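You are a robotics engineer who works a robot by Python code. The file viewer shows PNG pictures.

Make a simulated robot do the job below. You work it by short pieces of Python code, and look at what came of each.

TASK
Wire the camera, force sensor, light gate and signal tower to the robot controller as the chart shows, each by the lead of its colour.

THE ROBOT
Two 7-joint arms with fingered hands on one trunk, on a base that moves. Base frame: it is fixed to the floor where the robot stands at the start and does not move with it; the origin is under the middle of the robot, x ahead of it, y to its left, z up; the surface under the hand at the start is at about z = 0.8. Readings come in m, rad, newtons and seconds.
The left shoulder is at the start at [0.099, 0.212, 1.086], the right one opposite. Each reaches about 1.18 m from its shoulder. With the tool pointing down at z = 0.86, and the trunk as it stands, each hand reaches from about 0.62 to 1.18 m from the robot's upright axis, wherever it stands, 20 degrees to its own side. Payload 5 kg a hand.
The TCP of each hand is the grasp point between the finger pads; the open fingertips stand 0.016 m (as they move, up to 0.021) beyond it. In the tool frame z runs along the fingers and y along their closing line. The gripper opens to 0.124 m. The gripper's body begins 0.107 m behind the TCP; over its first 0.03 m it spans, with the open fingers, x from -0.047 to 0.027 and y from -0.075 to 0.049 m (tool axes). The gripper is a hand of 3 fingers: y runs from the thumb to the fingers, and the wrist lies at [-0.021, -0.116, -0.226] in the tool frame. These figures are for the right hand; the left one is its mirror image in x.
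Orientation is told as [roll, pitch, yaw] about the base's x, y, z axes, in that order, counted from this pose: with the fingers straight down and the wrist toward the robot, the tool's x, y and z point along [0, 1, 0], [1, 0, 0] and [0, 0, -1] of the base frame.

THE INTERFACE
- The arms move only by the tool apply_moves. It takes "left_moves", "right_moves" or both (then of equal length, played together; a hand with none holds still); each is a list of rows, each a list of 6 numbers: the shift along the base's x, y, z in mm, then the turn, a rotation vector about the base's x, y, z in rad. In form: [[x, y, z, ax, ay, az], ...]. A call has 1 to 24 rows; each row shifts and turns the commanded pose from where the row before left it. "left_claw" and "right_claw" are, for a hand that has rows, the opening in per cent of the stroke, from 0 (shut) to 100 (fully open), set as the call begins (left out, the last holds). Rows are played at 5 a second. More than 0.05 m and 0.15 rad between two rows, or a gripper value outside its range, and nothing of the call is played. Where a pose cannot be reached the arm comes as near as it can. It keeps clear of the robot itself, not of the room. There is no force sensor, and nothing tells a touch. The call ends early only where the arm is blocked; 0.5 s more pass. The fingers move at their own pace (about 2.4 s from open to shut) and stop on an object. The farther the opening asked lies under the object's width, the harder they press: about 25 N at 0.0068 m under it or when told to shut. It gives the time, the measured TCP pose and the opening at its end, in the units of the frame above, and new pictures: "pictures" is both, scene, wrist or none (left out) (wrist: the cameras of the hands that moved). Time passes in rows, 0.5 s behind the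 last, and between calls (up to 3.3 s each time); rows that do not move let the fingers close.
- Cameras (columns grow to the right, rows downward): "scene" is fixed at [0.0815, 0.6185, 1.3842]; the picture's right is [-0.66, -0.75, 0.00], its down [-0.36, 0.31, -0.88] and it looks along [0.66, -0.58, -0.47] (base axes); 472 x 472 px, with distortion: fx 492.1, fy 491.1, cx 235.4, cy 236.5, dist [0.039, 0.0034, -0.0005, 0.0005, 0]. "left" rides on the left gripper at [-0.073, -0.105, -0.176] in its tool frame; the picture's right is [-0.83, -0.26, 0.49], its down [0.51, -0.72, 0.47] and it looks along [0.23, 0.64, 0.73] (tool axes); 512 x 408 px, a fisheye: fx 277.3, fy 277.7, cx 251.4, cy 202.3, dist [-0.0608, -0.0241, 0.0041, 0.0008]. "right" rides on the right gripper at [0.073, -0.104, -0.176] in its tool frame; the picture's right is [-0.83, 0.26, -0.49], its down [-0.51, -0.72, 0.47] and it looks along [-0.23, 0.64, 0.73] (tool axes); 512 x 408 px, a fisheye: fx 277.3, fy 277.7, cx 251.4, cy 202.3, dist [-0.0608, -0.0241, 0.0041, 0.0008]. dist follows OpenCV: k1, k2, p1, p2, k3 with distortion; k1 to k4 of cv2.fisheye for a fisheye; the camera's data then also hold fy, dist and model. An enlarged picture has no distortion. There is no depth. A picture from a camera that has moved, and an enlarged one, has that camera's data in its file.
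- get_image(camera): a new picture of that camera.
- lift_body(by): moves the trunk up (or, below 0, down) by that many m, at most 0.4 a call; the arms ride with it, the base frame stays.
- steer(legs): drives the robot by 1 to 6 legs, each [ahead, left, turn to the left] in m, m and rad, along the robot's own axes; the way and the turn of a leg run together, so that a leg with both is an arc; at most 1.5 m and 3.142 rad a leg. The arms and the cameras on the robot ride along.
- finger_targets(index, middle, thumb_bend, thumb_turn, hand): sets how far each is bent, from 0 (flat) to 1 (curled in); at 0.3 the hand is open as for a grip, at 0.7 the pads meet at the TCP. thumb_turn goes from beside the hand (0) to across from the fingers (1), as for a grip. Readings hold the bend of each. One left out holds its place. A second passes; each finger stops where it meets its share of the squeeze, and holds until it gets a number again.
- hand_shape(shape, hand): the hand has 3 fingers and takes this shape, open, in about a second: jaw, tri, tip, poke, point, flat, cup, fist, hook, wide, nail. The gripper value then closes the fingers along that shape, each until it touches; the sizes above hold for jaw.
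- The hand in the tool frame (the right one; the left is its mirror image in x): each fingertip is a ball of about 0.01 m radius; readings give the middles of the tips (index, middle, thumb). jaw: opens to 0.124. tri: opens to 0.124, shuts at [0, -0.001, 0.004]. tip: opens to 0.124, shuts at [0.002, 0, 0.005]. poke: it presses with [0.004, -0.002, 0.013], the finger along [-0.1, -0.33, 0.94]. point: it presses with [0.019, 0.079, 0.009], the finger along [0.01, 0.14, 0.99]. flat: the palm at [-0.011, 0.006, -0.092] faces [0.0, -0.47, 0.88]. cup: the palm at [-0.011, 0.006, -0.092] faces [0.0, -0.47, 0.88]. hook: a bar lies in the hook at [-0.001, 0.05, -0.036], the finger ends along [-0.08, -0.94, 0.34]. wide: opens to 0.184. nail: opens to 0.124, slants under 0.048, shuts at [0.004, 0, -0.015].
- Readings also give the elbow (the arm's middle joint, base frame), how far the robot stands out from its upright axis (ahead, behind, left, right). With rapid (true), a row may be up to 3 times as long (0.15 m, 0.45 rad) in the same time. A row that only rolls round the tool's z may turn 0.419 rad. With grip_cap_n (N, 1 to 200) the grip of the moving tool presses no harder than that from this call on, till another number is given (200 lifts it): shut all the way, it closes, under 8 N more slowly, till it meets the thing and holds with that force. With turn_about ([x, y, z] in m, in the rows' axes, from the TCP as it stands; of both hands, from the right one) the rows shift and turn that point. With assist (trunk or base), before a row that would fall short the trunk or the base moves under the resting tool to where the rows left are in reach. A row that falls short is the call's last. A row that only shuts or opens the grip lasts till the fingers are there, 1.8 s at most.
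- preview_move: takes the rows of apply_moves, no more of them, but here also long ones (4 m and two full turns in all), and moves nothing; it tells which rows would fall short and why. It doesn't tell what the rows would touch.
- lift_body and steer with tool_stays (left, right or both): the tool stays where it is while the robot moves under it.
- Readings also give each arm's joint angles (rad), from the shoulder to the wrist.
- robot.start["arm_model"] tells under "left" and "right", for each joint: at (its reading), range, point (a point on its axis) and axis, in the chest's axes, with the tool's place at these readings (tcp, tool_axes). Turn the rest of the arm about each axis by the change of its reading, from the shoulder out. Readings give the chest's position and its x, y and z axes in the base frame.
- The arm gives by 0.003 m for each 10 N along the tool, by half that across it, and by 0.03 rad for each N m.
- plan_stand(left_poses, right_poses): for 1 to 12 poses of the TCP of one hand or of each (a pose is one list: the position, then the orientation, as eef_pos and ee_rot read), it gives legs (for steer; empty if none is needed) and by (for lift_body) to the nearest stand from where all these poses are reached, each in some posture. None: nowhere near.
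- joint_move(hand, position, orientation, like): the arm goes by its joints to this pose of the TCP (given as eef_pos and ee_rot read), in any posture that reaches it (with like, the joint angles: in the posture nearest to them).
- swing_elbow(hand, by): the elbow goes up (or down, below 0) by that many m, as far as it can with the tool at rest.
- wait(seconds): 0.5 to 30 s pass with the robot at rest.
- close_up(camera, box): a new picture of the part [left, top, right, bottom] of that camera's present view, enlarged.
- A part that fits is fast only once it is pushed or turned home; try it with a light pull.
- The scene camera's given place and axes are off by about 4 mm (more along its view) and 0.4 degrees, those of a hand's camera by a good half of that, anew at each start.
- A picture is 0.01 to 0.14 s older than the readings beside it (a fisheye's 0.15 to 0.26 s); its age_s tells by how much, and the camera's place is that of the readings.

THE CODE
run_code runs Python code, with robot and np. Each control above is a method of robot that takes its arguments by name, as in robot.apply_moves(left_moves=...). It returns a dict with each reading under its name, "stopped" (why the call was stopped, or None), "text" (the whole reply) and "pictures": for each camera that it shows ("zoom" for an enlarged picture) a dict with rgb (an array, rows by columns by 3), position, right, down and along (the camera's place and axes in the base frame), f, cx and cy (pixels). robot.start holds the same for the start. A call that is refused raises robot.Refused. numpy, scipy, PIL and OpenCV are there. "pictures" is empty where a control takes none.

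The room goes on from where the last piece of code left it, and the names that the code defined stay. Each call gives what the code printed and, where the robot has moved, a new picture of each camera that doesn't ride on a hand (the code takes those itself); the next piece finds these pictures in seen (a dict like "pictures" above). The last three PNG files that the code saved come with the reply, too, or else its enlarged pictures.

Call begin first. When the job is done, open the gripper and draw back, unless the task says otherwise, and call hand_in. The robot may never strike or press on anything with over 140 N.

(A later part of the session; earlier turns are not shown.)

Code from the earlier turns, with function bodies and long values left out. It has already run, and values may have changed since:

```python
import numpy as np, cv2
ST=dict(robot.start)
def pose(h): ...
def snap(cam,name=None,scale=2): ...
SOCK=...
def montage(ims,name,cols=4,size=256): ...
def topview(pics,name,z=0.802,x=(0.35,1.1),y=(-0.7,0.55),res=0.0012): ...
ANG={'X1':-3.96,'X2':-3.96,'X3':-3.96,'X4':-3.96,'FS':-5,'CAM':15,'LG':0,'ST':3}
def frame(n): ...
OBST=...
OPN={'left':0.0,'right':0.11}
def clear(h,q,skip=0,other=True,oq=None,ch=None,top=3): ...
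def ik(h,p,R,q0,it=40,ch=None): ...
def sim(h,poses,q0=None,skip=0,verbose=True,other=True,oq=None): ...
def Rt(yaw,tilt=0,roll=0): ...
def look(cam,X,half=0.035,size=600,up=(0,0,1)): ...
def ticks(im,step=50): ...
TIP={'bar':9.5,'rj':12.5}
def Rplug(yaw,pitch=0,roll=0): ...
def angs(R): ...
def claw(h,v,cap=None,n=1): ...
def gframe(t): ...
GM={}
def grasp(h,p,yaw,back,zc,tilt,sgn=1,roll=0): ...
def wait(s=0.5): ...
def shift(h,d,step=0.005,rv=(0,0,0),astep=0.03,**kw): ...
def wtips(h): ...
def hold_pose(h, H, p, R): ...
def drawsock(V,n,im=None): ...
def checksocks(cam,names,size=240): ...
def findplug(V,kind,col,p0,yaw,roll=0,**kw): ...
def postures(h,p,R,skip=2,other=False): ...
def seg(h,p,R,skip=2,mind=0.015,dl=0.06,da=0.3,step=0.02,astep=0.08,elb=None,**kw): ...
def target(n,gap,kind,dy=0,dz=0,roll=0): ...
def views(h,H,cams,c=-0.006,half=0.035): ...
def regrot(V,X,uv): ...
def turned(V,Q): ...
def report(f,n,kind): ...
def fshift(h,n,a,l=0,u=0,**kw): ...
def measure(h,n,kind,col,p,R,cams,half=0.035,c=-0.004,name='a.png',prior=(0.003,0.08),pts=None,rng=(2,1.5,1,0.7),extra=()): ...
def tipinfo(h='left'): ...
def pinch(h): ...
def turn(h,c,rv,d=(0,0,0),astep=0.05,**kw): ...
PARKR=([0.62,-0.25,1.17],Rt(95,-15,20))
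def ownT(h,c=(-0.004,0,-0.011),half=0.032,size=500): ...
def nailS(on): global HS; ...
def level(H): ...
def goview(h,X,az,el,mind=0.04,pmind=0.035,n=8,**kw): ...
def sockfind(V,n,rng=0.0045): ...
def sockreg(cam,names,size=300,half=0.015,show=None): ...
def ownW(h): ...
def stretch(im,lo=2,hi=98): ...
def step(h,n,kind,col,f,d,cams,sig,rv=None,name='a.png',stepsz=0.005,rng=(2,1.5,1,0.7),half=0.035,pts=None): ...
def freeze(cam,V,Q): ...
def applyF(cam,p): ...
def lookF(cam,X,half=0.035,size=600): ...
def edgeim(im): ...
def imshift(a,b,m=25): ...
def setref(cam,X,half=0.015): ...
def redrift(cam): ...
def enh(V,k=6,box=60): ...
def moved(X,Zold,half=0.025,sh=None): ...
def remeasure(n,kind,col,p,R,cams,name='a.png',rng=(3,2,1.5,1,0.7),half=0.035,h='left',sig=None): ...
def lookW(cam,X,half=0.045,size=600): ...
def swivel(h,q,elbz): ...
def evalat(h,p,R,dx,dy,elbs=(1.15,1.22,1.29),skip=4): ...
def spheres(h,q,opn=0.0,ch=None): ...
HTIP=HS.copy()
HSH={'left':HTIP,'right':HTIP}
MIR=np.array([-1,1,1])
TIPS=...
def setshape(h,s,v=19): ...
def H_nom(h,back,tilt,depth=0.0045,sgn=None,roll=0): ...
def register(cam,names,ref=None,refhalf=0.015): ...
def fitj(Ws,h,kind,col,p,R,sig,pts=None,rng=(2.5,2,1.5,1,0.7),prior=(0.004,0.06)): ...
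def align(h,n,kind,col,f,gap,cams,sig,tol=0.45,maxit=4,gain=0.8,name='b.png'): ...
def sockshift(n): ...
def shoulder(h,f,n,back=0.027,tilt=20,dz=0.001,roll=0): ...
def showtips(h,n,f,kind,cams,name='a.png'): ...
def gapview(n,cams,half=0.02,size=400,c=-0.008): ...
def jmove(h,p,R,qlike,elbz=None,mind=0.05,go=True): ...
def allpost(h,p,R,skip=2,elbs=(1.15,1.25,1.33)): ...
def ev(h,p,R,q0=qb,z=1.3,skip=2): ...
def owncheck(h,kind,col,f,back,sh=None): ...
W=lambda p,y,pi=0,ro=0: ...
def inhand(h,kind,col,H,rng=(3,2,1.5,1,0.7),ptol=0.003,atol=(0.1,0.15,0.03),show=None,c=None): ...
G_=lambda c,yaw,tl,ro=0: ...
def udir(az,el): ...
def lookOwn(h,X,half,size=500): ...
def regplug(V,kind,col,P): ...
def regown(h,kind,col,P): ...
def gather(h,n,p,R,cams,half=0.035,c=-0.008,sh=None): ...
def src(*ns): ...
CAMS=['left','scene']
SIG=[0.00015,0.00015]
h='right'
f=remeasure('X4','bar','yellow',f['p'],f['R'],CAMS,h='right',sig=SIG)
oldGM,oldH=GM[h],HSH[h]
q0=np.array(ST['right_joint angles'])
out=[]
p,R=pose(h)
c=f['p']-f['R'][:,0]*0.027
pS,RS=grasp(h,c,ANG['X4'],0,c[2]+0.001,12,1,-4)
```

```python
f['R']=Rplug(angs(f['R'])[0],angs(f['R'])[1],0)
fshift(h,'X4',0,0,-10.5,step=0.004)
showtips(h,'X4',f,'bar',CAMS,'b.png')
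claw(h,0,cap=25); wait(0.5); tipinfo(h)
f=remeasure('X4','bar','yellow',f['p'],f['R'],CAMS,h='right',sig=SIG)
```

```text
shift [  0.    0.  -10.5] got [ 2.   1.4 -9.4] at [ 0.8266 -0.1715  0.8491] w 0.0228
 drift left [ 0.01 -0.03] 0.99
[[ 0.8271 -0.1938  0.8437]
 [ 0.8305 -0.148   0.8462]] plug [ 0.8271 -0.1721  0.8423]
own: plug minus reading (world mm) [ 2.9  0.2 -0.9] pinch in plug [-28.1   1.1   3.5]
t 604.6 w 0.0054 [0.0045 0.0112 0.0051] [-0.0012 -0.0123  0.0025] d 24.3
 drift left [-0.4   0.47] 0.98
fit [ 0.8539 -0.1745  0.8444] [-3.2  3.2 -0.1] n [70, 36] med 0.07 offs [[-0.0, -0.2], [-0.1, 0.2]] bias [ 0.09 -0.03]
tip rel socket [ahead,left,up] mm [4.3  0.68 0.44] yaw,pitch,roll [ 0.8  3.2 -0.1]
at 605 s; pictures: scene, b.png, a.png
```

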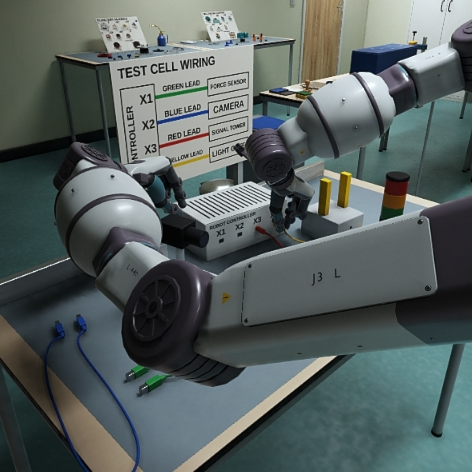

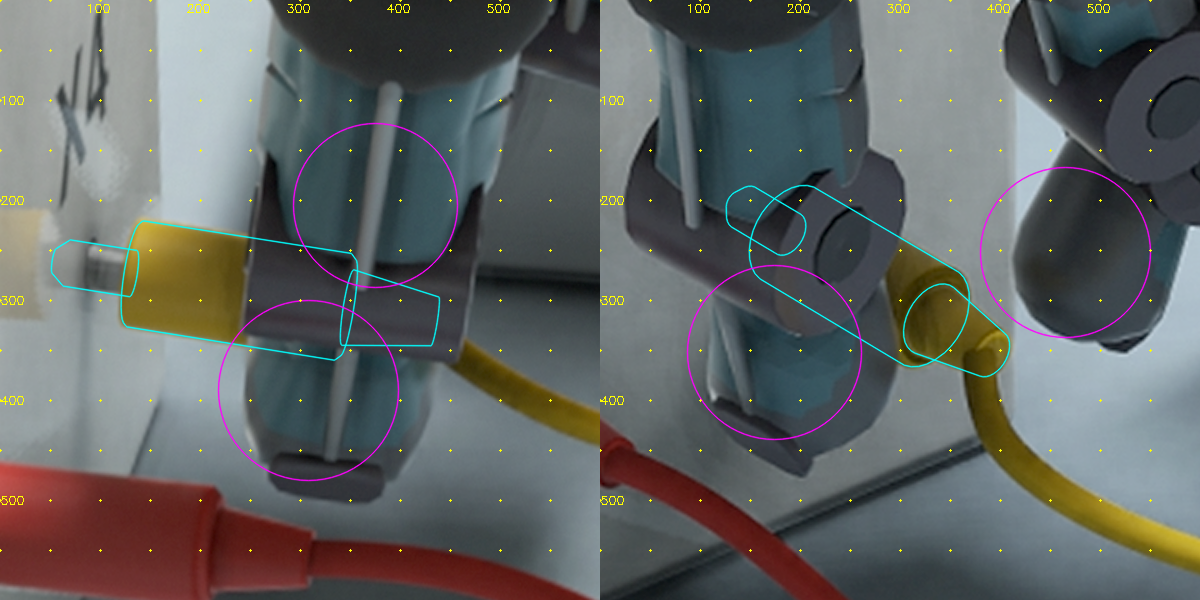

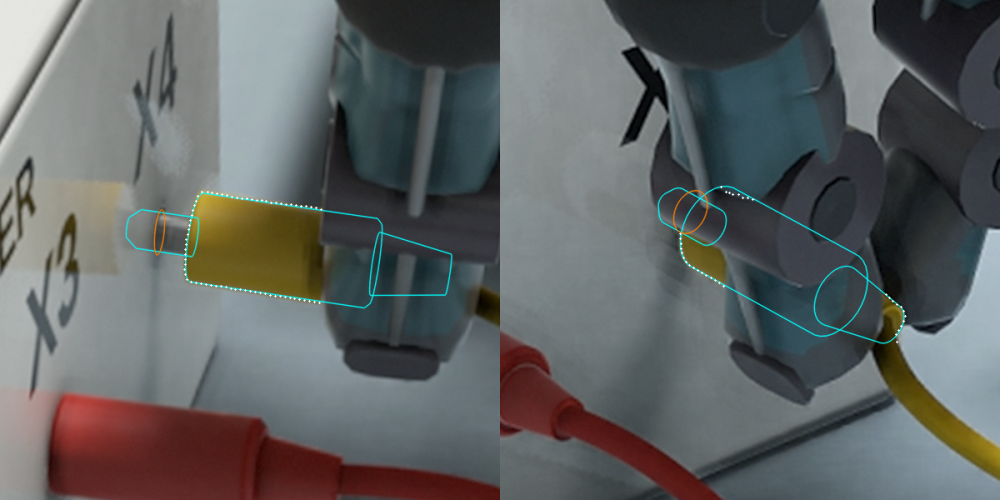

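```python
def push(h,n,kind,col,f,d,cams,sig,name='a.png',adv=0.4):
    F=frame(n); shift(h,F@np.array(d)/1000,step=0.002); rem=TIP[kind]-f['e'][0]
    p=f['p']+F[:,0]*min(rem,d[0]*adv)/1000
    g=remeasure(n,kind,col,p,f['R'],cams,name=name,h=h,sig=sig,rng=(4,3,2,1.5,1,0.7)); tipinfo(h); return g
f=push(h,'X4','bar','yellow',f,[4,0,1.2],CAMS,SIG,'a.png')
f=push(h,'X4','bar','yellow',f,[4,0,0],CAMS,SIG,'b.png')
```

```text
shift [ 4.  -0.3  1.2] got [ 1.8 -0.1  1. ] at [ 0.8253 -0.174   0.8499] w 0.0054
 drift left [-0.3   0.09] 0.98
fit [ 0.8544 -0.1747  0.8446] [-3.   1.9 -0.1] n [70, 35] med 0.06 offs [[-0.0, -0.1], [-0.0, 0.1]] bias [0.07 0.05]
tip rel socket [ahead,left,up] mm [4.76 0.47 0.4 ] yaw,pitch,roll [ 1.   1.9 -0.1]
t 606.2 w 0.0054 [0.0045 0.0112 0.0051] [-0.0012 -0.0123  0.0025] d 24.3
shift [ 4.  -0.3  0. ] got [ 4.3 -0.9  0.3] at [ 0.8296 -0.1749  0.8502] w 0.0053
 drift left [-0.1   0.06] 0.97
fit [ 0.8588 -0.1749  0.8448] [-2.6  2.6 -0.2] n [69, 35] med 0.05 offs [[-0.0, -0.1], [-0.0, 0.1]] bias [0.06 0.07]
tip rel socket [ahead,left,up] mm [9.15 0.66 0.79] yaw,pitch,roll [ 1.4  2.6 -0.2]
t 607.6 w 0.0053 [0.0045 0.0112 0.0051] [-0.0018 -0.012   0.0028] d 24.1
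at 608 s; pictures: scene, a.png, b.png
```

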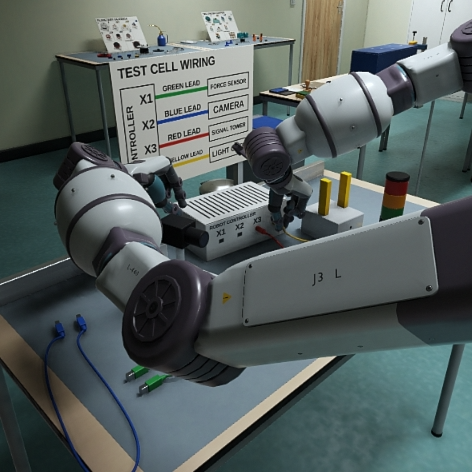

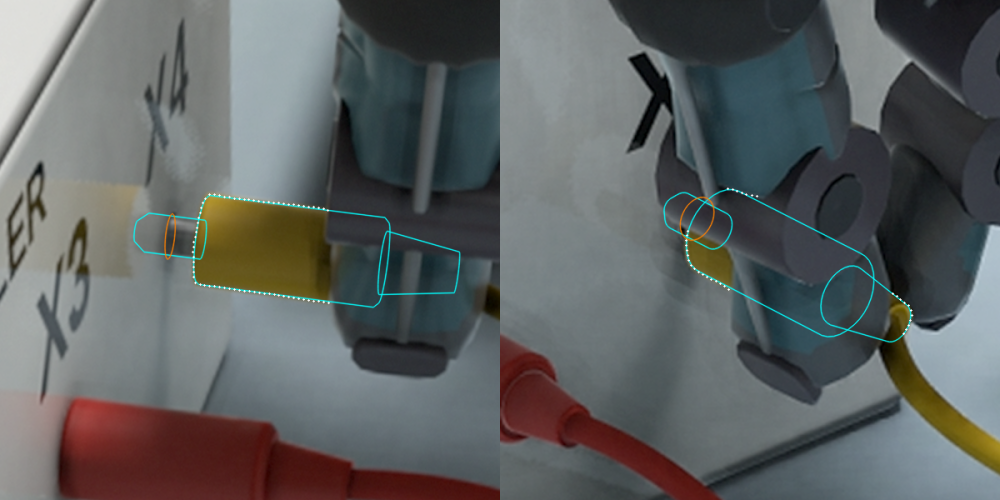

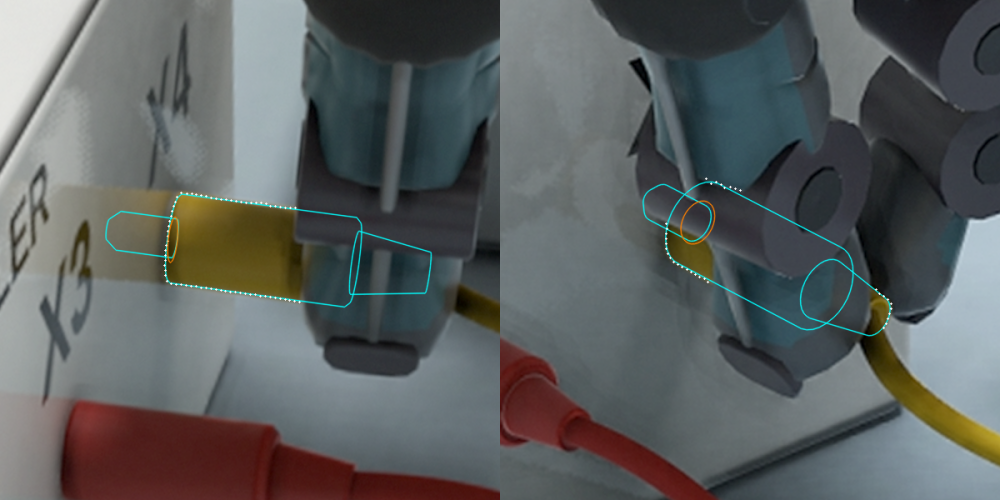

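```python
f=push(h,'X4','bar','yellow',f,[2.5,0.5,1],CAMS,SIG,'a.png')
fshift(h,'X4',-5,0,0,step=0.002)
claw(h,0,cap=4); fshift(h,'X4',-4,0,0,step=0.002)
f=remeasure('X4','bar','yellow',f['p'],f['R'],CAMS,h='right',sig=SIG,name='b.png'); tipinfo(h)
```

```text
shift [2.5 0.3 1. ] got [0.6 0.6 0.3] at [ 0.8302 -0.1743  0.8505] w 0.0053
 drift left [-0.28  0.2 ] 0.97
fit [ 0.8589 -0.175   0.8449] [-3.3  1.6 -0.1] n [69, 33] med 0.04 offs [[-0.0, -0.1], [-0.0, 0.1]] bias [0.04 0.09]
tip rel socket [ahead,left,up] mm [9.32 0.5  0.73] yaw,pitch,roll [ 0.7  1.6 -0.1]
t 608.8 w 0.0053 [0.0045 0.0112 0.0051] [-0.0018 -0.012   0.0028] d 24.1
shift [-5.   0.3  0. ] got [-0.1  0.2  1. ] at [ 0.8301 -0.1741  0.8515] w 0.0053
shift [-4.   0.3  0. ] got [-5.1  1.3 -1.9] at [ 0.8256 -0.1724  0.8499] w 0.0046
 drift left [ 1.   -1.03] 0.99
fit [ 0.8591 -0.1749  0.8444] [-5.   2.8 -0.1] n [70, 27] med 0.06 offs [[-0.0, -0.0], [-0.0, 0.0]] bias [0.07 0.  ]
tip rel socket [ahead,left,up] mm [9.45 0.29 0.39] yaw,pitch,roll [-1.   2.8 -0.1]
t 612.3 w 0.0046 [0.0024 0.0108 0.0065] [ 0.001  -0.0134  0.0033] d 24.5
at 612 s; pictures: scene, a.png, b.png
```

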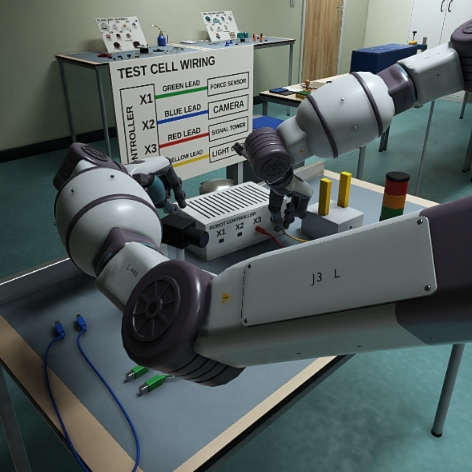

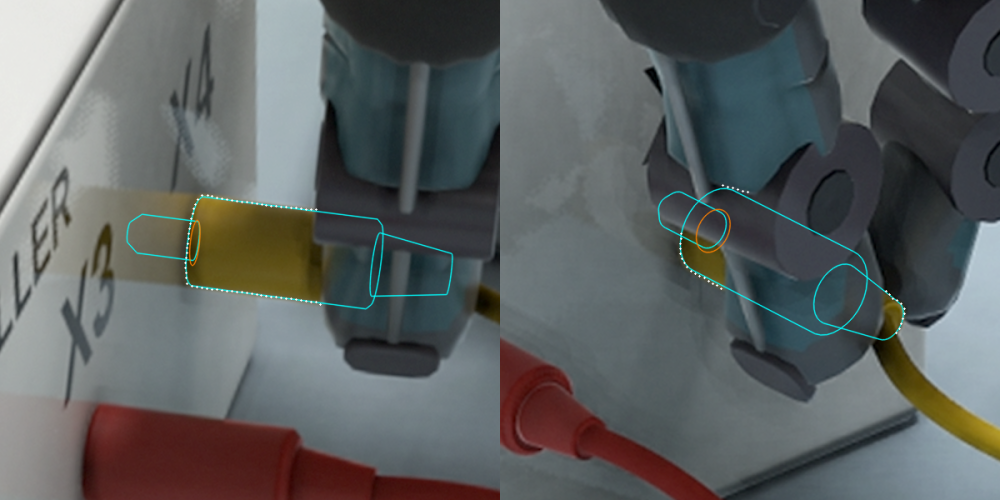

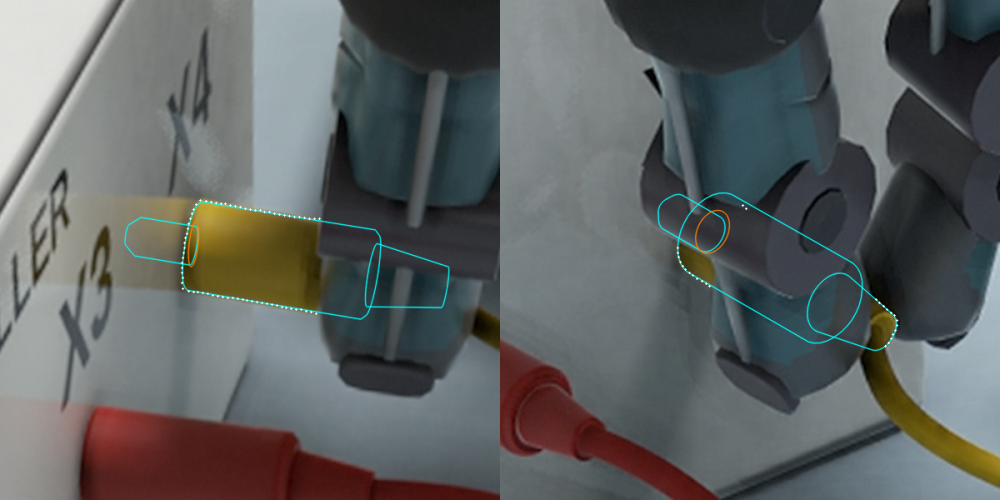

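```python
claw(h,20,cap=200); wait(0.5)
p,R=pose(h)
seg(h,p+[-0.002,0.002,0.04],R,skip=2,mind=0.004,step=0.012)
seg(h,p+[-0.01,0.02,0.13],R,skip=0,mind=0.004,step=0.02)
f=remeasure('X4','bar','yellow',f['p'],f['R'],CAMS,h='right',sig=SIG)
YELP=(f['p'].copy(),f['R'].copy())
OBST['yel4']=('box',np.array(SOCK['X4'])-frame('X4')[:,0]*0.022,frame('X4'),np.array([0.022,0.0065,0.0065]))
snap('right','b.png'); print(PARKR)
```

```text
right [ 0.8251 -0.1701  0.8915] [ 12.1   2.  -96.8] w 0.0239 q [1.957, 0.403, -1.986, 1.389, -1.916, 1.649, -0.339] elb [0.5109, -0.368, 1.2825] t 615.1
  clear [(0.023, 'ctrl', 'hand3'), (0.025, 'lgp', 'hand8')]
right [ 0.8143 -0.1531  0.981 ] [ 12.1   2.  -96.8] w 0.0239 q [2.056, 0.422, -1.934, 1.473, -1.854, 1.756, -0.34] elb [0.5045, -0.3755, 1.3288] t 617.3
  clear [(0.057, 'lgp', 'hand2'), (0.077, 'ctrl', 'hand0')]
 drift left [-0.13  0.07] 0.96
fit [ 0.8588 -0.175   0.8445] [-5.7  2.4 -0. ] n [126, 109] med 0.05 offs [[-0.0, -0.1], [-0.0, 0.1]] bias [0.14 0.13]
tip rel socket [ahead,left,up] mm [9.24 0.09 0.43] yaw,pitch,roll [-1.8  2.4 -0. ]
([0.62, -0.25, 1.17], array([[-0.9623, -0.1701,  0.2125],
       [-0.0842,  0.9284,  0.3619],
       [-0.2588,  0.3304, -0.9077]]))
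at 617 s; pictures: scene, a.png, b.png
```

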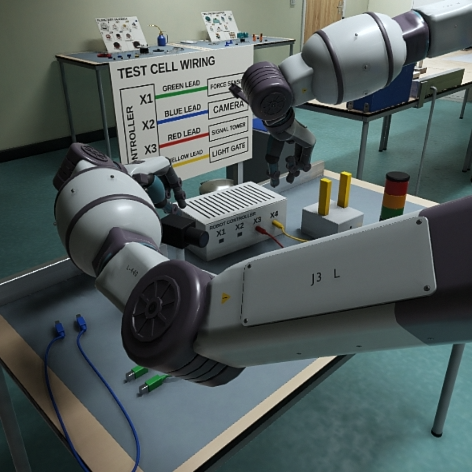

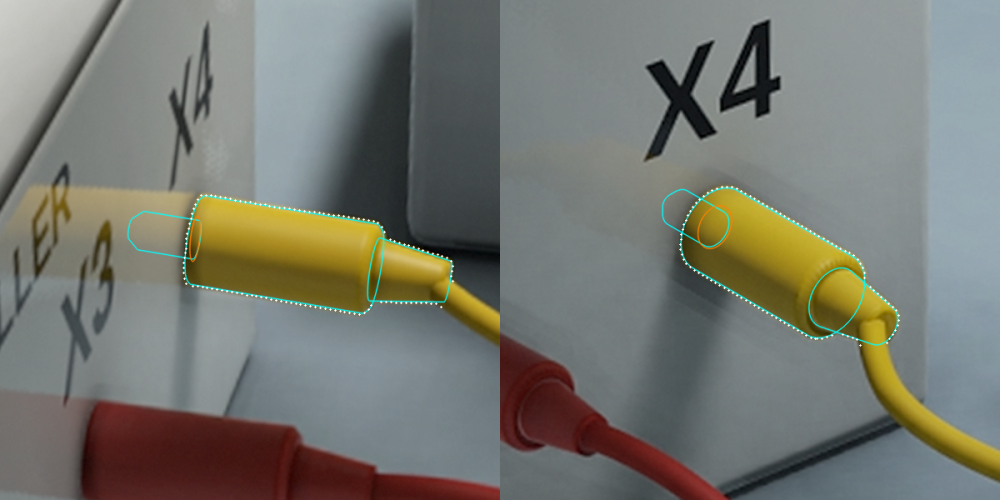

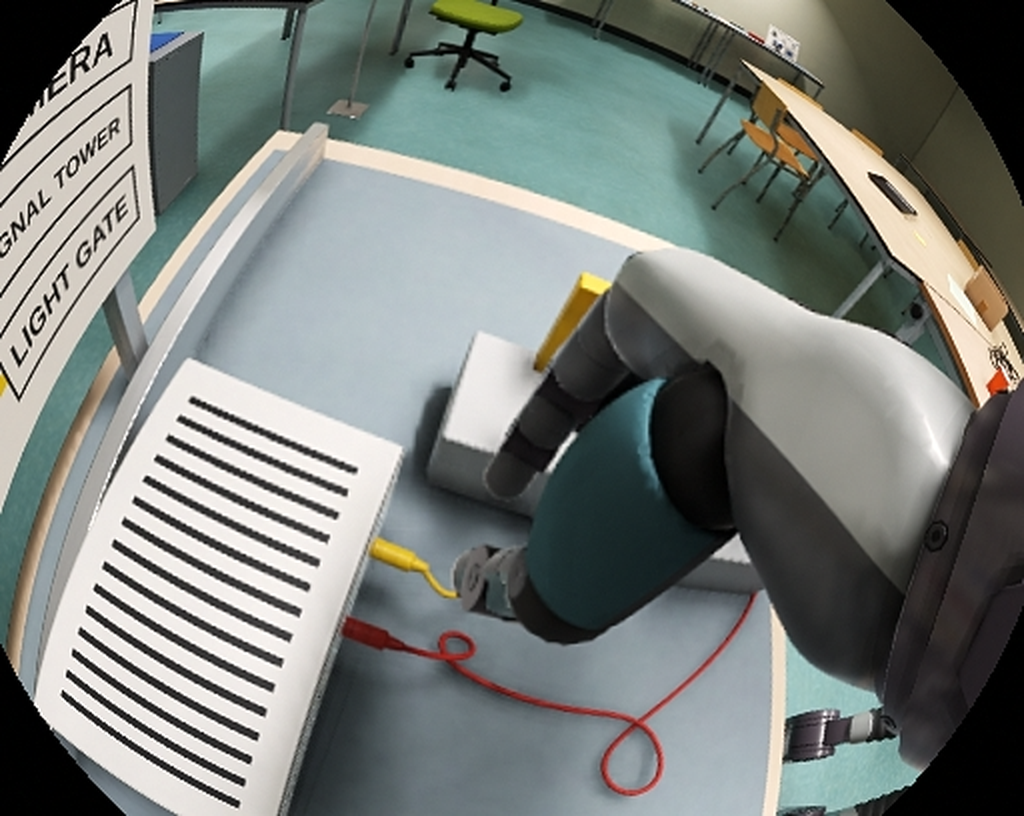

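```python
p,R=pose(h)
seg(h,[0.79,-0.2,1.06],R,skip=0,mind=0.03,elb=1.32)
seg(h,[0.66,-0.40,1.10],Rt(-95,10,0),skip=0,mind=0.03,elb=1.32)
wait(0.5); P=snap('right','b.png'); topview([(P,-1,1)],'a.png',x=(0.42,0.9),y=(-0.7,-0.1),res=0.0007)
```

```text
right [ 0.7909 -0.201   1.0591] [ 11.9   2.  -96.8] w 0.0243 q [2.026, 0.574, -1.709, 1.606, -1.946, 1.951, -0.421] elb [0.4758, -0.4412, 1.3185] t 620.8
  clear [(0.085, 'lgp', 'hand0'), (0.149, 'tower', 'hand5')]
right [ 0.6585 -0.3988  1.1   ] [ 10.   -0.1 -95.2] w 0.0243 q [2.087, 1.063, -1.681, 1.998, -2.005, 2.011, -0.599] elb [0.3175, -0.6134, 1.3237] t 631.5
  clear [(0.109, 'tower', 'hand1'), (0.163, 'lgp', 'hand1')]
at 632 s; pictures: scene, b.png, a.png
```

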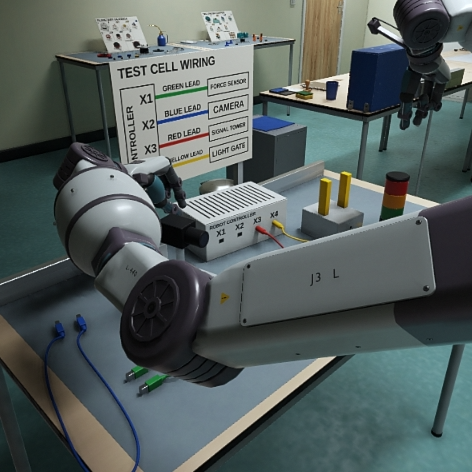

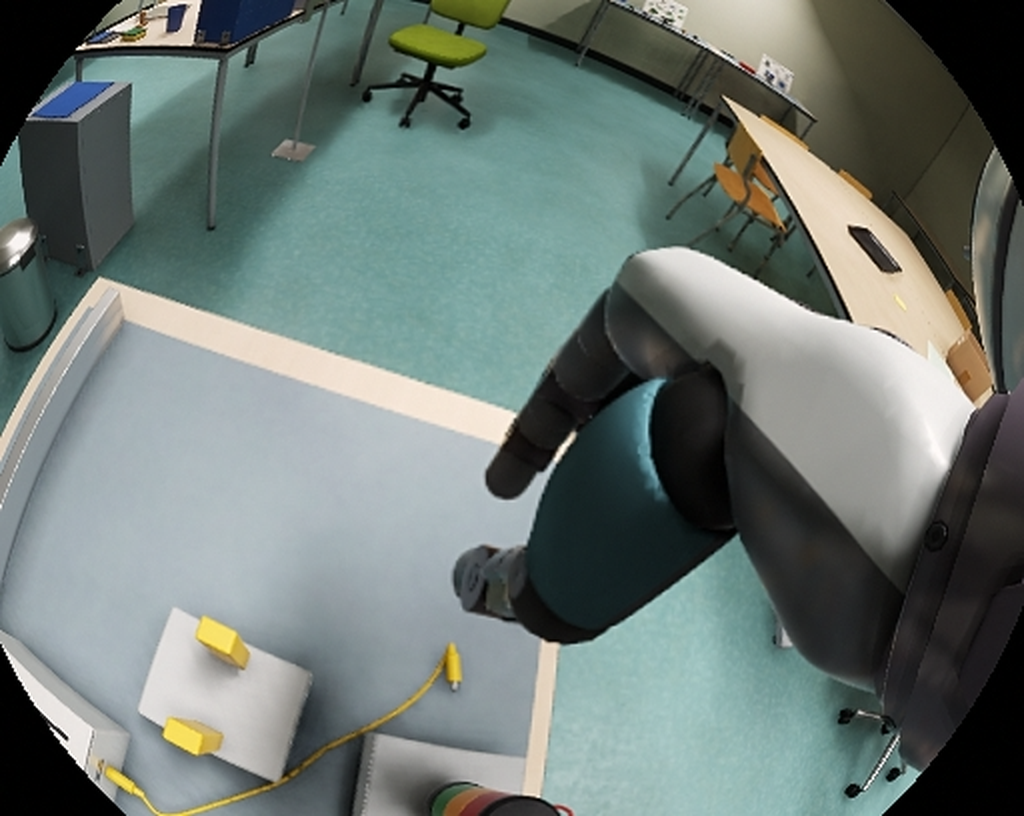

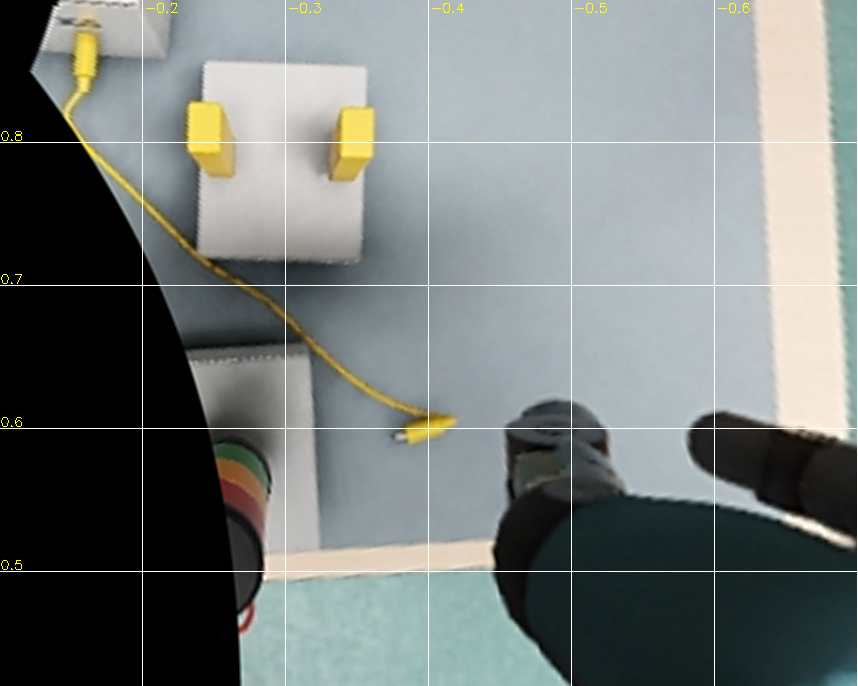

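```python
V=look('right',[0.603,-0.39,0.806],0.05,700,up=(1,0,0))
g=findplug([V],'bar','yellow',(0.596,-0.385),103)
montage([ticks(g['ims'][0]),V['rgb']],'a.png',2,700); Y2=g
```

```text
fit [ 0.5962 -0.382   0.8063] [106.6  -0.    0. ] n [107] med 0.13 offs [[0.0, 0.0]] bias [0.17]
at 632 s; pictures: a.png
```

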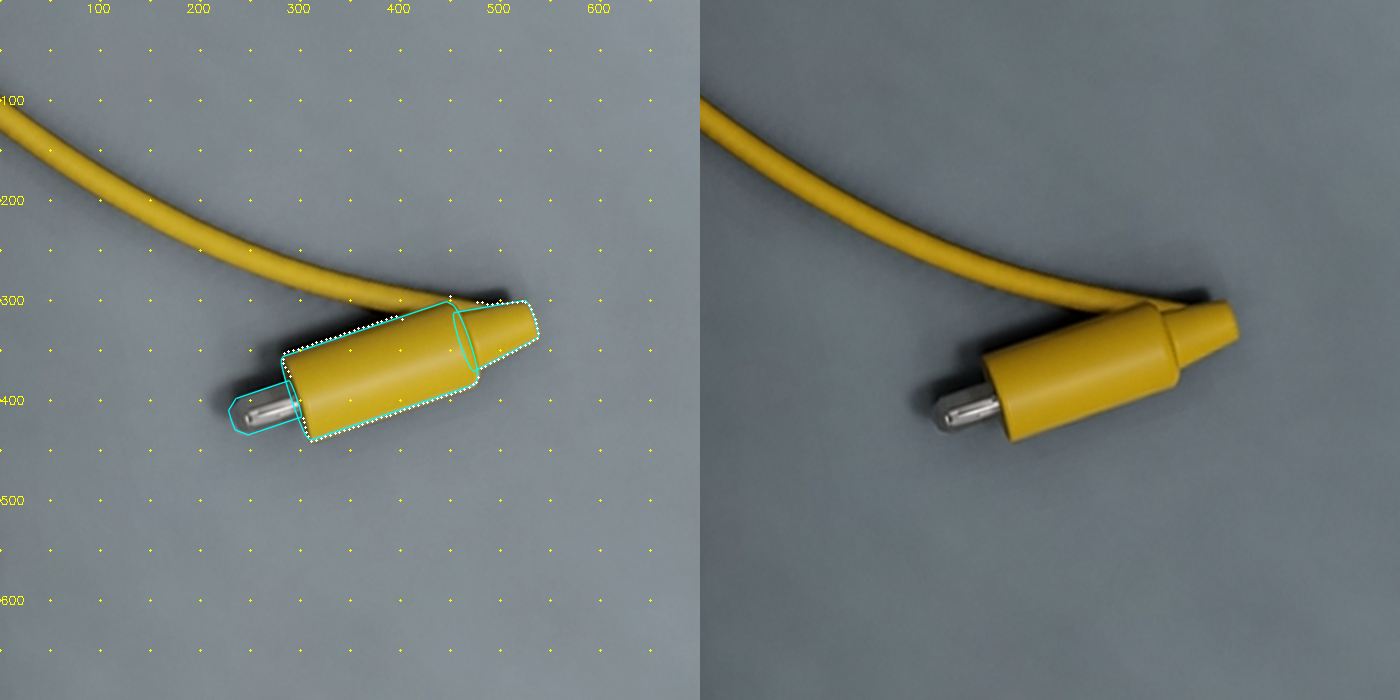

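```python
setshape(h,'nail',19)
yawP=angs(Y2['R'])[0]
for tilt in (-4,0,4,8):
  for roll in (-8,0,8):
    pg,Rg=grasp(h,Y2['p'],yawP,0.017,0.811,tilt,1)
    H=H_nom(h,0.017,tilt,sgn=1); OPN[h]=0.0
    pI,RI=hold_pose(h,H,*target('LG',-0.0045,'bar',roll=roll)); pJ,RJ=hold_pose(h,H,*target('LG',0.002,'bar',roll=roll))
    q,e=ik(h,pI,RI,ST['right_joint angles']); q=swivel(h,q,1.3); q2,e=ik(h,pJ,RJ,q)
    print(tilt,roll,clear(h,q,2,False),clear(h,q2,2,False,top=2),q.round(2))
OPN[h]=0.012
pg,Rg=grasp(h,Y2['p'],yawP,0.017,0.811,3,1)
q,res=sim(h,[(pg+[0,0,0.25],Rt(-40)),(pg+[0,0,0.15],Rg),(pg+[0,0,0.02],Rg)])
```

```text
-4 -8 [(0.005, 'lg', 'hand6'), (0.011, 'st', 'hand5'), (0.02, 'tower', 'fore5')] [(0.006, 'st', 'hand5'), (0.01, 'lg', 'hand6')] [ 2.02  0.53 -2.25  1.61 -1.81  1.71 -0.38]
-4 0 [(0.005, 'lg', 'hand3'), (0.011, 'st', 'hand5'), (0.026, 'tower', 'hand9')] [(0.007, 'st', 'hand5'), (0.012, 'lg', 'hand3')] [ 2.02  0.61 -2.2   1.64 -1.8   1.63 -0.43]
-4 8 [(0.005, 'lg', 'hand3'), (0.012, 'st', 'hand5'), (0.026, 'tower', 'hand11')] [(0.008, 'st', 'hand5'), (0.012, 'lg', 'hand3')] [ 2.02  0.68 -2.16  1.66 -1.77  1.54 -0.49]
0 -8 [(0.006, 'lg', 'hand3'), (0.008, 'st', 'hand5'), (0.018, 'tower', 'hand9')] [(0.004, 'st', 'hand5'), (0.012, 'lg', 'hand3')] [ 2.02  0.55 -2.25  1.65 -1.87  1.7  -0.31]
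0 0 [(0.006, 'lg', 'hand3'), (0.009, 'st', 'hand5'), (0.018, 'tower', 'hand9')] [(0.005, 'st', 'hand5'), (0.012, 'lg', 'hand3')] [ 2.02  0.63 -2.2   1.68 -1.86  1.61 -0.36]
0 8 [(0.006, 'lg', 'hand3'), (0.011, 'st', 'hand5'), (0.016, 'tower', 'hand11')] [(0.007, 'st', 'hand5'), (0.009, 'tower', 'hand11')] [ 2.02  0.7  -2.16  1.7  -1.83  1.52 -0.42]
4 -8 [(0.006, 'lg', 'hand3'), (0.006, 'st', 'hand5'), (0.01, 'tower', 'hand9')] [(0.002, 'st', 'hand5'), (0.004, 'tower', 'hand9')] [ 2.02  0.56 -2.25  1.69 -1.92  1.68 -0.25]
4 0 [(0.006, 'lg', 'hand3'), (0.007, 'st', 'hand5'), (0.009, 'tower', 'hand11')] [(0.003, 'st', 'hand5'), (0.003, 'tower', 'hand11')] [ 2.02  0.64 -2.2   1.72 -1.91  1.6  -0.3 ]
4 8 [(0.005, 'tower', 'hand12'), (0.006, 'lg', 'hand3'), (0.009, 'st', 'hand5')] [(-0.001, 'tower', 'hand12'), (0.006, 'st', 'hand5')] [ 2.02  0.71 -2.17  1.74 -1.89  1.5  -0.35]
8 -8 [(0.003, 'tower', 'hand9'), (0.004, 'st', 'hand5'), (0.006, 'lg', 'hand3')] [(-0.003, 'tower', 'hand9'), (0.001, 'st', 'hand5')] [ 2.02  0.57 -2.26  1.73 -1.98  1.67 -0.18]
8 0 [(0.0, 'tower', 'hand11'), (0.006, 'lg', 'hand3'), (0.006, 'st', 'hand5')] [(-0.006, 'tower', 'hand11'), (0.002, 'st', 'hand5')] [ 2.02  0.65 -2.21  1.76 -1.97  1.58 -0.22]
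8 8 [(-0.006, 'tower', 'hand12'), (0.006, 'lg', 'hand3'), (0.008, 'st', 'hand5')] [(-0.011, 'tower', 'hand12'), (0.005, 'st', 'hand5')] [ 2.03  0.73 -2.17  1.78 -1.95  1.48 -0.27]
[ 0.6029 -0.4015  1.045 ] err 0.000 path (0.073, 'tower', 'hand3') end [(0.073, 'tower', 'hand3'), (0.171, 'lgp', 'hand2'), (0.19, 'st', 'hand3')] q [ 2.09  1.33 -1.78  2.25 -2.24  1.53 -1.49] elb [ 0.2  -0.67  1.31]
[ 0.6029 -0.4015  0.945 ] err 0.000 path (0.071, 'tower', 'hand3') end [(0.085, 'tower', 'hand4'), (0.109, 'st', 'hand0'), (0.118, 'lg', 'hand2')] q [ 1.98  1.49 -1.9   2.12 -2.09  0.7  -2.48] elb [ 0.13 -0.69  1.28]
[ 0.6029 -0.4015  0.815 ] err 0.000 path (0.02, 'table', 'hand0') end [(0.02, 'table', 'hand0'), (0.06, 'st', 'hand4'), (0.069, 'lg', 'hand4')] q [ 1.79  1.38 -1.99  1.99 -2.43  0.49 -2.21] elb [ 0.17 -0.68  1.26]
at 636 s; pictures: scene
```

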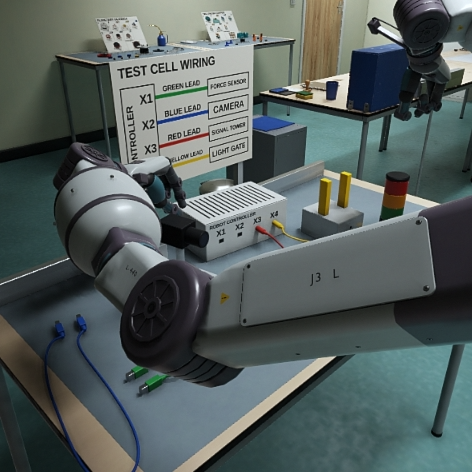

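```python
TILT=-3
pg,Rg=grasp(h,Y2['p'],yawP,0.017,0.811,TILT,1)
seg(h,pg+[0.02,-0.02,0.25],Rt(-40),skip=0,mind=0.04)
seg(h,pg+[0,0,0.13],Rg,skip=0,mind=0.04)
seg(h,pg+[0,0,0.022],Rg,skip=0,mind=0.01); wait(0.5)
sh=[]; err=owncheck(h,'bar','yellow',Y2,0.017,sh); montage(sh,'a.png',1,600); snap(h,'b.png');0
```

```text
right [ 0.6253 -0.4231  1.0446] [  0.1   0.1 -40. ] w 0.0235 q [2.136, 1.333, -1.829, 2.176, -2.227, 1.477, -1.543] elb [0.1988, -0.6692, 1.3127] t 641.0
  clear [(0.094, 'tower', 'hand3'), (0.171, 'lgp', 'hand2')]
right [ 0.6045 -0.4021  0.9259] [-3.  -2.7 12. ] w 0.0234 q [1.95, 1.464, -1.932, 2.14, -2.307, 0.731, -2.354] elb [0.1424, -0.6827, 1.2834] t 645.1
  clear [(0.076, 'tower', 'hand8'), (0.095, 'st', 'hand2')]
right [ 0.6028 -0.404   0.8178] [-2.9 -2.4 11.9] w 0.0234 q [1.843, 1.37, -2.053, 2.035, -2.592, 0.588, -2.107] elb [0.1812, -0.6736, 1.2639] t 647.2
  clear [(0.022, 'table', 'hand0'), (0.057, 'st', 'hand4')]
own: plug at [ 0.5966 -0.3827  0.8073] [107.   -0.1   0. ] pinch should move [1.  1.2 0. ] tips z [0.8327 0.833 ]
at 648 s; pictures: scene, a.png, b.png
```

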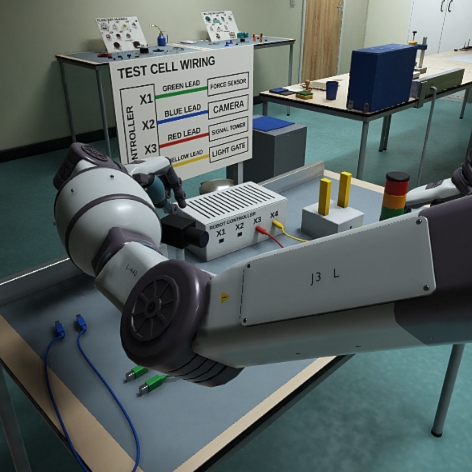

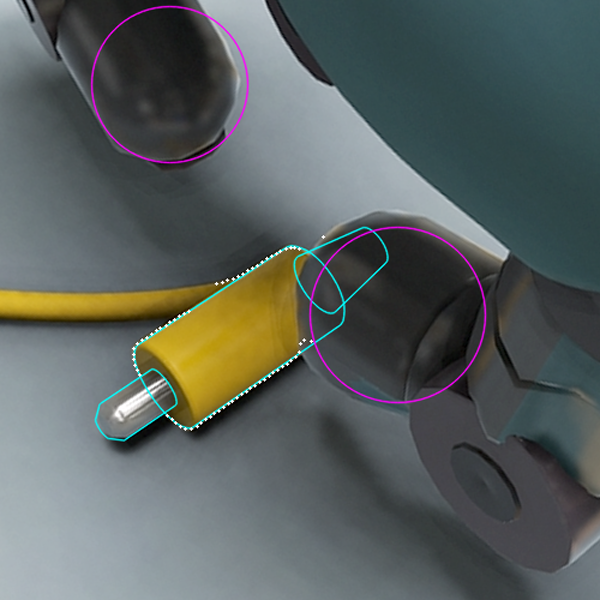

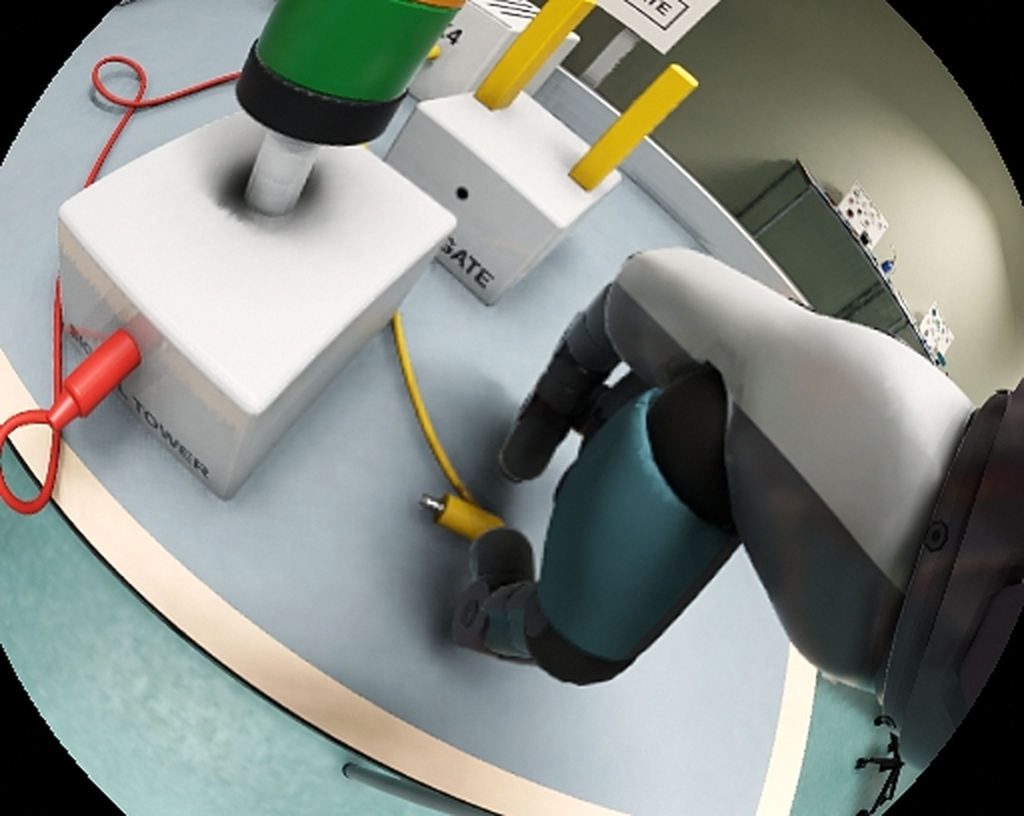

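```python
shift(h,[0.001,0.0012,-0.0215],step=0.006); print(wtips(h))
claw(h,0,cap=5); wait(0.5); tipinfo(h); OPN[h]=0
V0=ownT(h,c=(0,0,-0.008),half=0.04)
shift(h,[0,0,0.02],step=0.006); tipinfo(h)
sh=[V0['rgb']]; H=inhand(h,'bar','yellow',H_nom(h,0.017,TILT,sgn=1),show=sh); sh.append(ownT(h,c=(0,0,-0.004),half=0.05)['rgb']); montage(sh,'a.png',3,500)
```

```text
shift [  1.    1.2 -21.5] got [ -0.3   0.4 -21.6] at [ 0.6025 -0.4038  0.7965] w 0.0234
[[ 0.6222 -0.3944  0.8111]
 [ 0.5986 -0.415   0.8533]
 [ 0.5783 -0.4051  0.8114]]
t 651.0 w 0.0051 [ 0.006   0.0104 -0.0136] [ 0.0024 -0.0165 -0.0165] d 27.3
shift [ 0.  0. 20.] got [-0.2  1.7 19.3] at [ 0.6023 -0.4022  0.816 ] w 0.005
t 652.7 w 0.005 [ 0.006   0.0104 -0.0136] [ 0.0024 -0.0165 -0.0165] d 27.3
inhand [ 21.8  -2.7 -10.1] tilt -3.7 yaw -5.6 pinch in plug [-17.1   2.3   6. ] ax [-0.1  -0.99 -0.04]
at 653 s; pictures: scene, a.png
```

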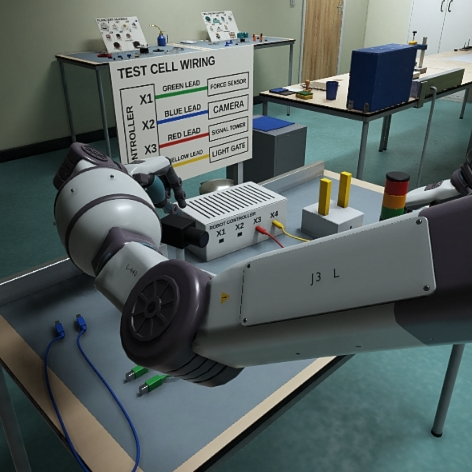

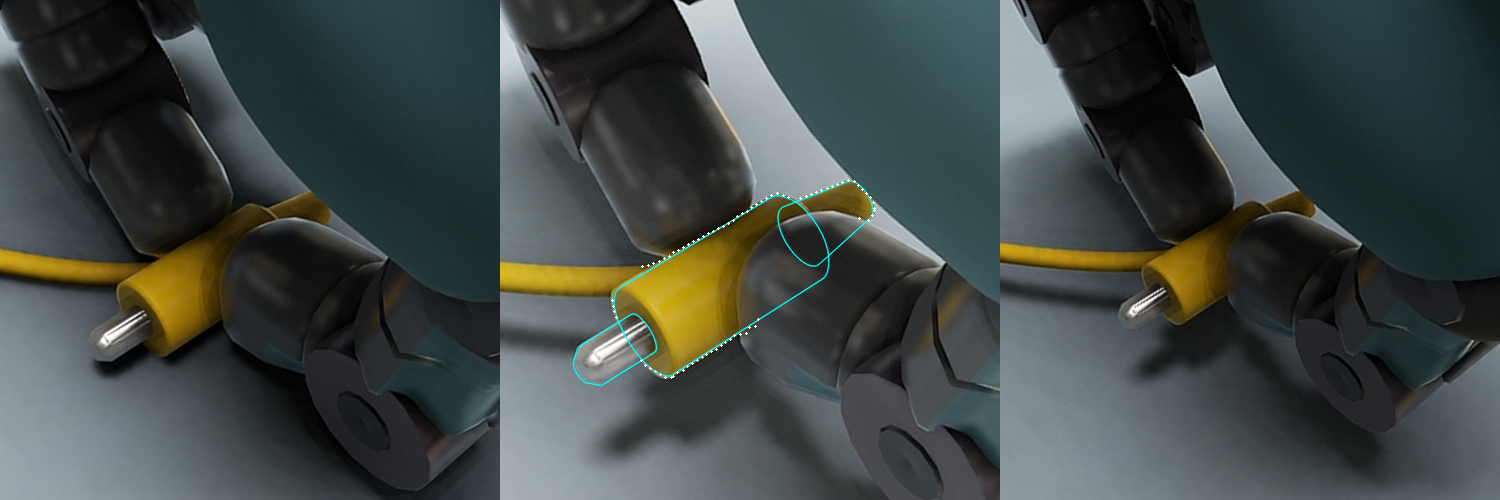

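```python
H=level(H)
ps=[hold_pose(h,H,[0.61,-0.385,0.835],Rplug(yawP)),hold_pose(h,H,[0.665,-0.39,0.835],Rplug(70)),hold_pose(h,H,[0.70,-0.40,0.835],Rplug(35)),hold_pose(h,H,[0.705,-0.415,0.835],Rplug(0))]
q,res=sim(h,ps,skip=2)
```

```text
[ 0.6169 -0.4065  0.8263] err 0.000 path (0.033, 'table', 'hand2') end [(0.033, 'table', 'hand2'), (0.06, 'lg', 'hand4'), (0.061, 'st', 'hand4')] q [ 1.87  1.34 -2.04  2.01 -2.48  0.64 -2.18] elb [ 0.2  -0.67  1.27]
[ 0.6578 -0.4114  0.8263] err 0.000 path (-0.043, 'tower', 'hand13') end [(-0.043, 'tower', 'hand13'), (0.033, 'table', 'hand2'), (0.056, 'st', 'hand6')] q [ 1.8   1.18 -1.94  1.97 -2.56  1.11 -1.54] elb [ 0.26 -0.64  1.25]
[ 0.6818 -0.4134  0.8263] err 0.000 path (-0.039, 'tower', 'hand13') end [(-0.021, 'tower', 'fore7'), (0.033, 'table', 'hand2'), (0.042, 'lg', 'hand6')] q [ 1.77  1.02 -1.86  1.83 -2.37  1.5  -1.1 ] elb [ 0.33 -0.6   1.23]
[ 0.6824 -0.4155  0.8263] err 0.000 path (-0.024, 'tower', 'fore7') end [(0.012, 'tower', 'fore7'), (0.016, 'lgp', 'hand13'), (0.027, 'lg', 'hand3')] q [ 1.72  0.9  -1.76  1.64 -2.11  1.76 -0.68] elb [ 0.37 -0.57  1.21]
at 653 s; pictures: none, as the robot has not moved
```

```python
for z in (0.88,0.91):
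  for pts in ([(0.61,-0.39),(0.65,-0.42),(0.70,-0.43),(0.715,-0.425)],):
    ps=[hold_pose(h,H,[*xy,z],Rplug(y)) for xy,y in zip(pts,(yawP,70,35,0))]
    q=np.array(ST['right_joint angles'])
    for p,R in ps:
        q,res=sim(h,[(p,R)],q0=q,skip=2,verbose=False); q=swivel(h,q,1.32); print(z,p.round(3),res[0][1],clear(h,q,2,top=2),q.round(2))
```

```text
0.88 [ 0.617 -0.411  0.871] (0.041, 'table', 'hand3') [(0.069, 'tower', 'hand13'), (0.074, 'st', 'hand2')] [ 2.32  1.32 -2.46  2.05 -2.4   0.62 -2.16]
0.88 [ 0.643 -0.441  0.871] (0.005, 'tower', 'hand13') [(0.005, 'tower', 'hand13'), (0.078, 'table', 'hand2')] [ 2.21  1.22 -2.34  2.02 -2.48  1.04 -1.51]
0.88 [ 0.682 -0.443  0.871] (0.002, 'tower', 'hand13') [(0.033, 'tower', 'fore7'), (0.07, 'lg', 'hand3')] [ 2.13  1.01 -2.24  1.86 -2.23  1.37 -1.06]
0.88 [ 0.692 -0.426  0.871] (0.027, 'tower', 'fore7') [(0.037, 'lg', 'hand3'), (0.048, 'tower', 'fore7')] [ 2.09  0.84 -2.2   1.65 -1.87  1.59 -0.63]
0.91 [ 0.617 -0.411  0.901] (0.044, 'table', 'hand3') [(0.08, 'tower', 'hand9'), (0.085, 'st', 'hand2')] [ 2.38  1.36 -2.44  2.08 -2.31  0.67 -2.25]
0.91 [ 0.643 -0.441  0.901] (0.033, 'tower', 'hand13') [(0.033, 'tower', 'hand13'), (0.102, 'st', 'hand3')] [ 2.24  1.25 -2.29  2.05 -2.43  1.08 -1.58]
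0.91 [ 0.682 -0.443  0.901] (0.032, 'tower', 'hand13') [(0.059, 'tower', 'fore7'), (0.083, 'lg', 'hand3')] [ 2.13  1.05 -2.17  1.88 -2.22  1.43 -1.11]
0.91 [ 0.692 -0.426  0.901] (0.054, 'tower', 'fore7') [(0.057, 'lg', 'hand3'), (0.057, 'lgp', 'hand7')] [ 2.09  0.88 -2.13  1.68 -1.89  1.66 -0.66]
at 653 s; pictures: none, as the robot has not moved
```

```python
for xy,y,z in [((0.615,-0.38),yawP,0.915),((0.65,-0.405),70,0.92),((0.70,-0.41),35,0.92),((0.712,-0.405),0,0.915)]:
    p,R=hold_pose(h,H,[*xy,z],Rplug(y)); seg(h,p,R,skip=2,mind=0.02,step=0.012,astep=0.06,elb=1.32); tipinfo(h)
wait(0.5); sh=[]; H=inhand(h,'bar','yellow',H,show=sh); sh.append(ownT(h,c=(0,0,-0.004),half=0.06)['rgb']); montage(sh,'a.png',2,600); snap(h,'b.png');0
```

```text
right [ 0.6223 -0.3999  0.9066] [-3.4  0.3 10.9] w 0.005 q [2.037, 1.389, -2.03, 2.08, -2.274, 0.75, -2.334] elb [0.1775, -0.6784, 1.2875] t 655.2
  clear [(0.071, 'tower', 'hand9'), (0.08, 'lg', 'hand2')]
t 655.2 w 0.005 [ 0.006   0.0104 -0.0136] [ 0.0024 -0.0165 -0.0165] d 27.3
right [ 0.6442 -0.4281  0.9115] [ -3.7  -0.2 -25.3] w 0.0046 q [1.927, 1.285, -1.927, 2.061, -2.45, 1.173, -1.662] elb [0.2203, -0.6619, 1.2855] t 658.9
  clear [(0.042, 'tower', 'hand13'), (0.097, 'st', 'hand3')]
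t 658.9 w 0.0046 [ 0.006   0.0104 -0.0136] [ 0.0024 -0.0165 -0.0165] d 27.3
right [ 0.6797 -0.4226  0.9122] [ -3.8   0.1 -60.8] w 0.0046 q [1.923, 1.073, -1.881, 1.899, -2.278, 1.562, -1.161] elb [0.3111, -0.6162, 1.2783] t 662.6
  clear [(0.049, 'tower', 'hand11'), (0.079, 'lg', 'hand3')]
t 662.6 w 0.0046 [ 0.006   0.0104 -0.0136] [ 0.0024 -0.0165 -0.0165] d 27.3
right [ 0.6906 -0.4065  0.905 ] [ -3.8  -0.2 -95.6] w 0.0046 q [2.035, 0.866, -2.054, 1.688, -1.902, 1.71, -0.641] elb [0.3892, -0.5568, 1.3122] t 667.4
  clear [(0.05, 'lg', 'hand3'), (0.05, 'lgp', 'hand7')]
t 667.4 w 0.0046 [ 0.006   0.0104 -0.0136] [ 0.0024 -0.0165 -0.0165] d 27.3
inhand [ 22.6  -3.  -10.7] tilt -4.5 yaw -5.0 pinch in plug [-17.9   1.6   5.8] ax [-0.09 -1.    0.01]
at 668 s; pictures: scene, a.png, b.png
```

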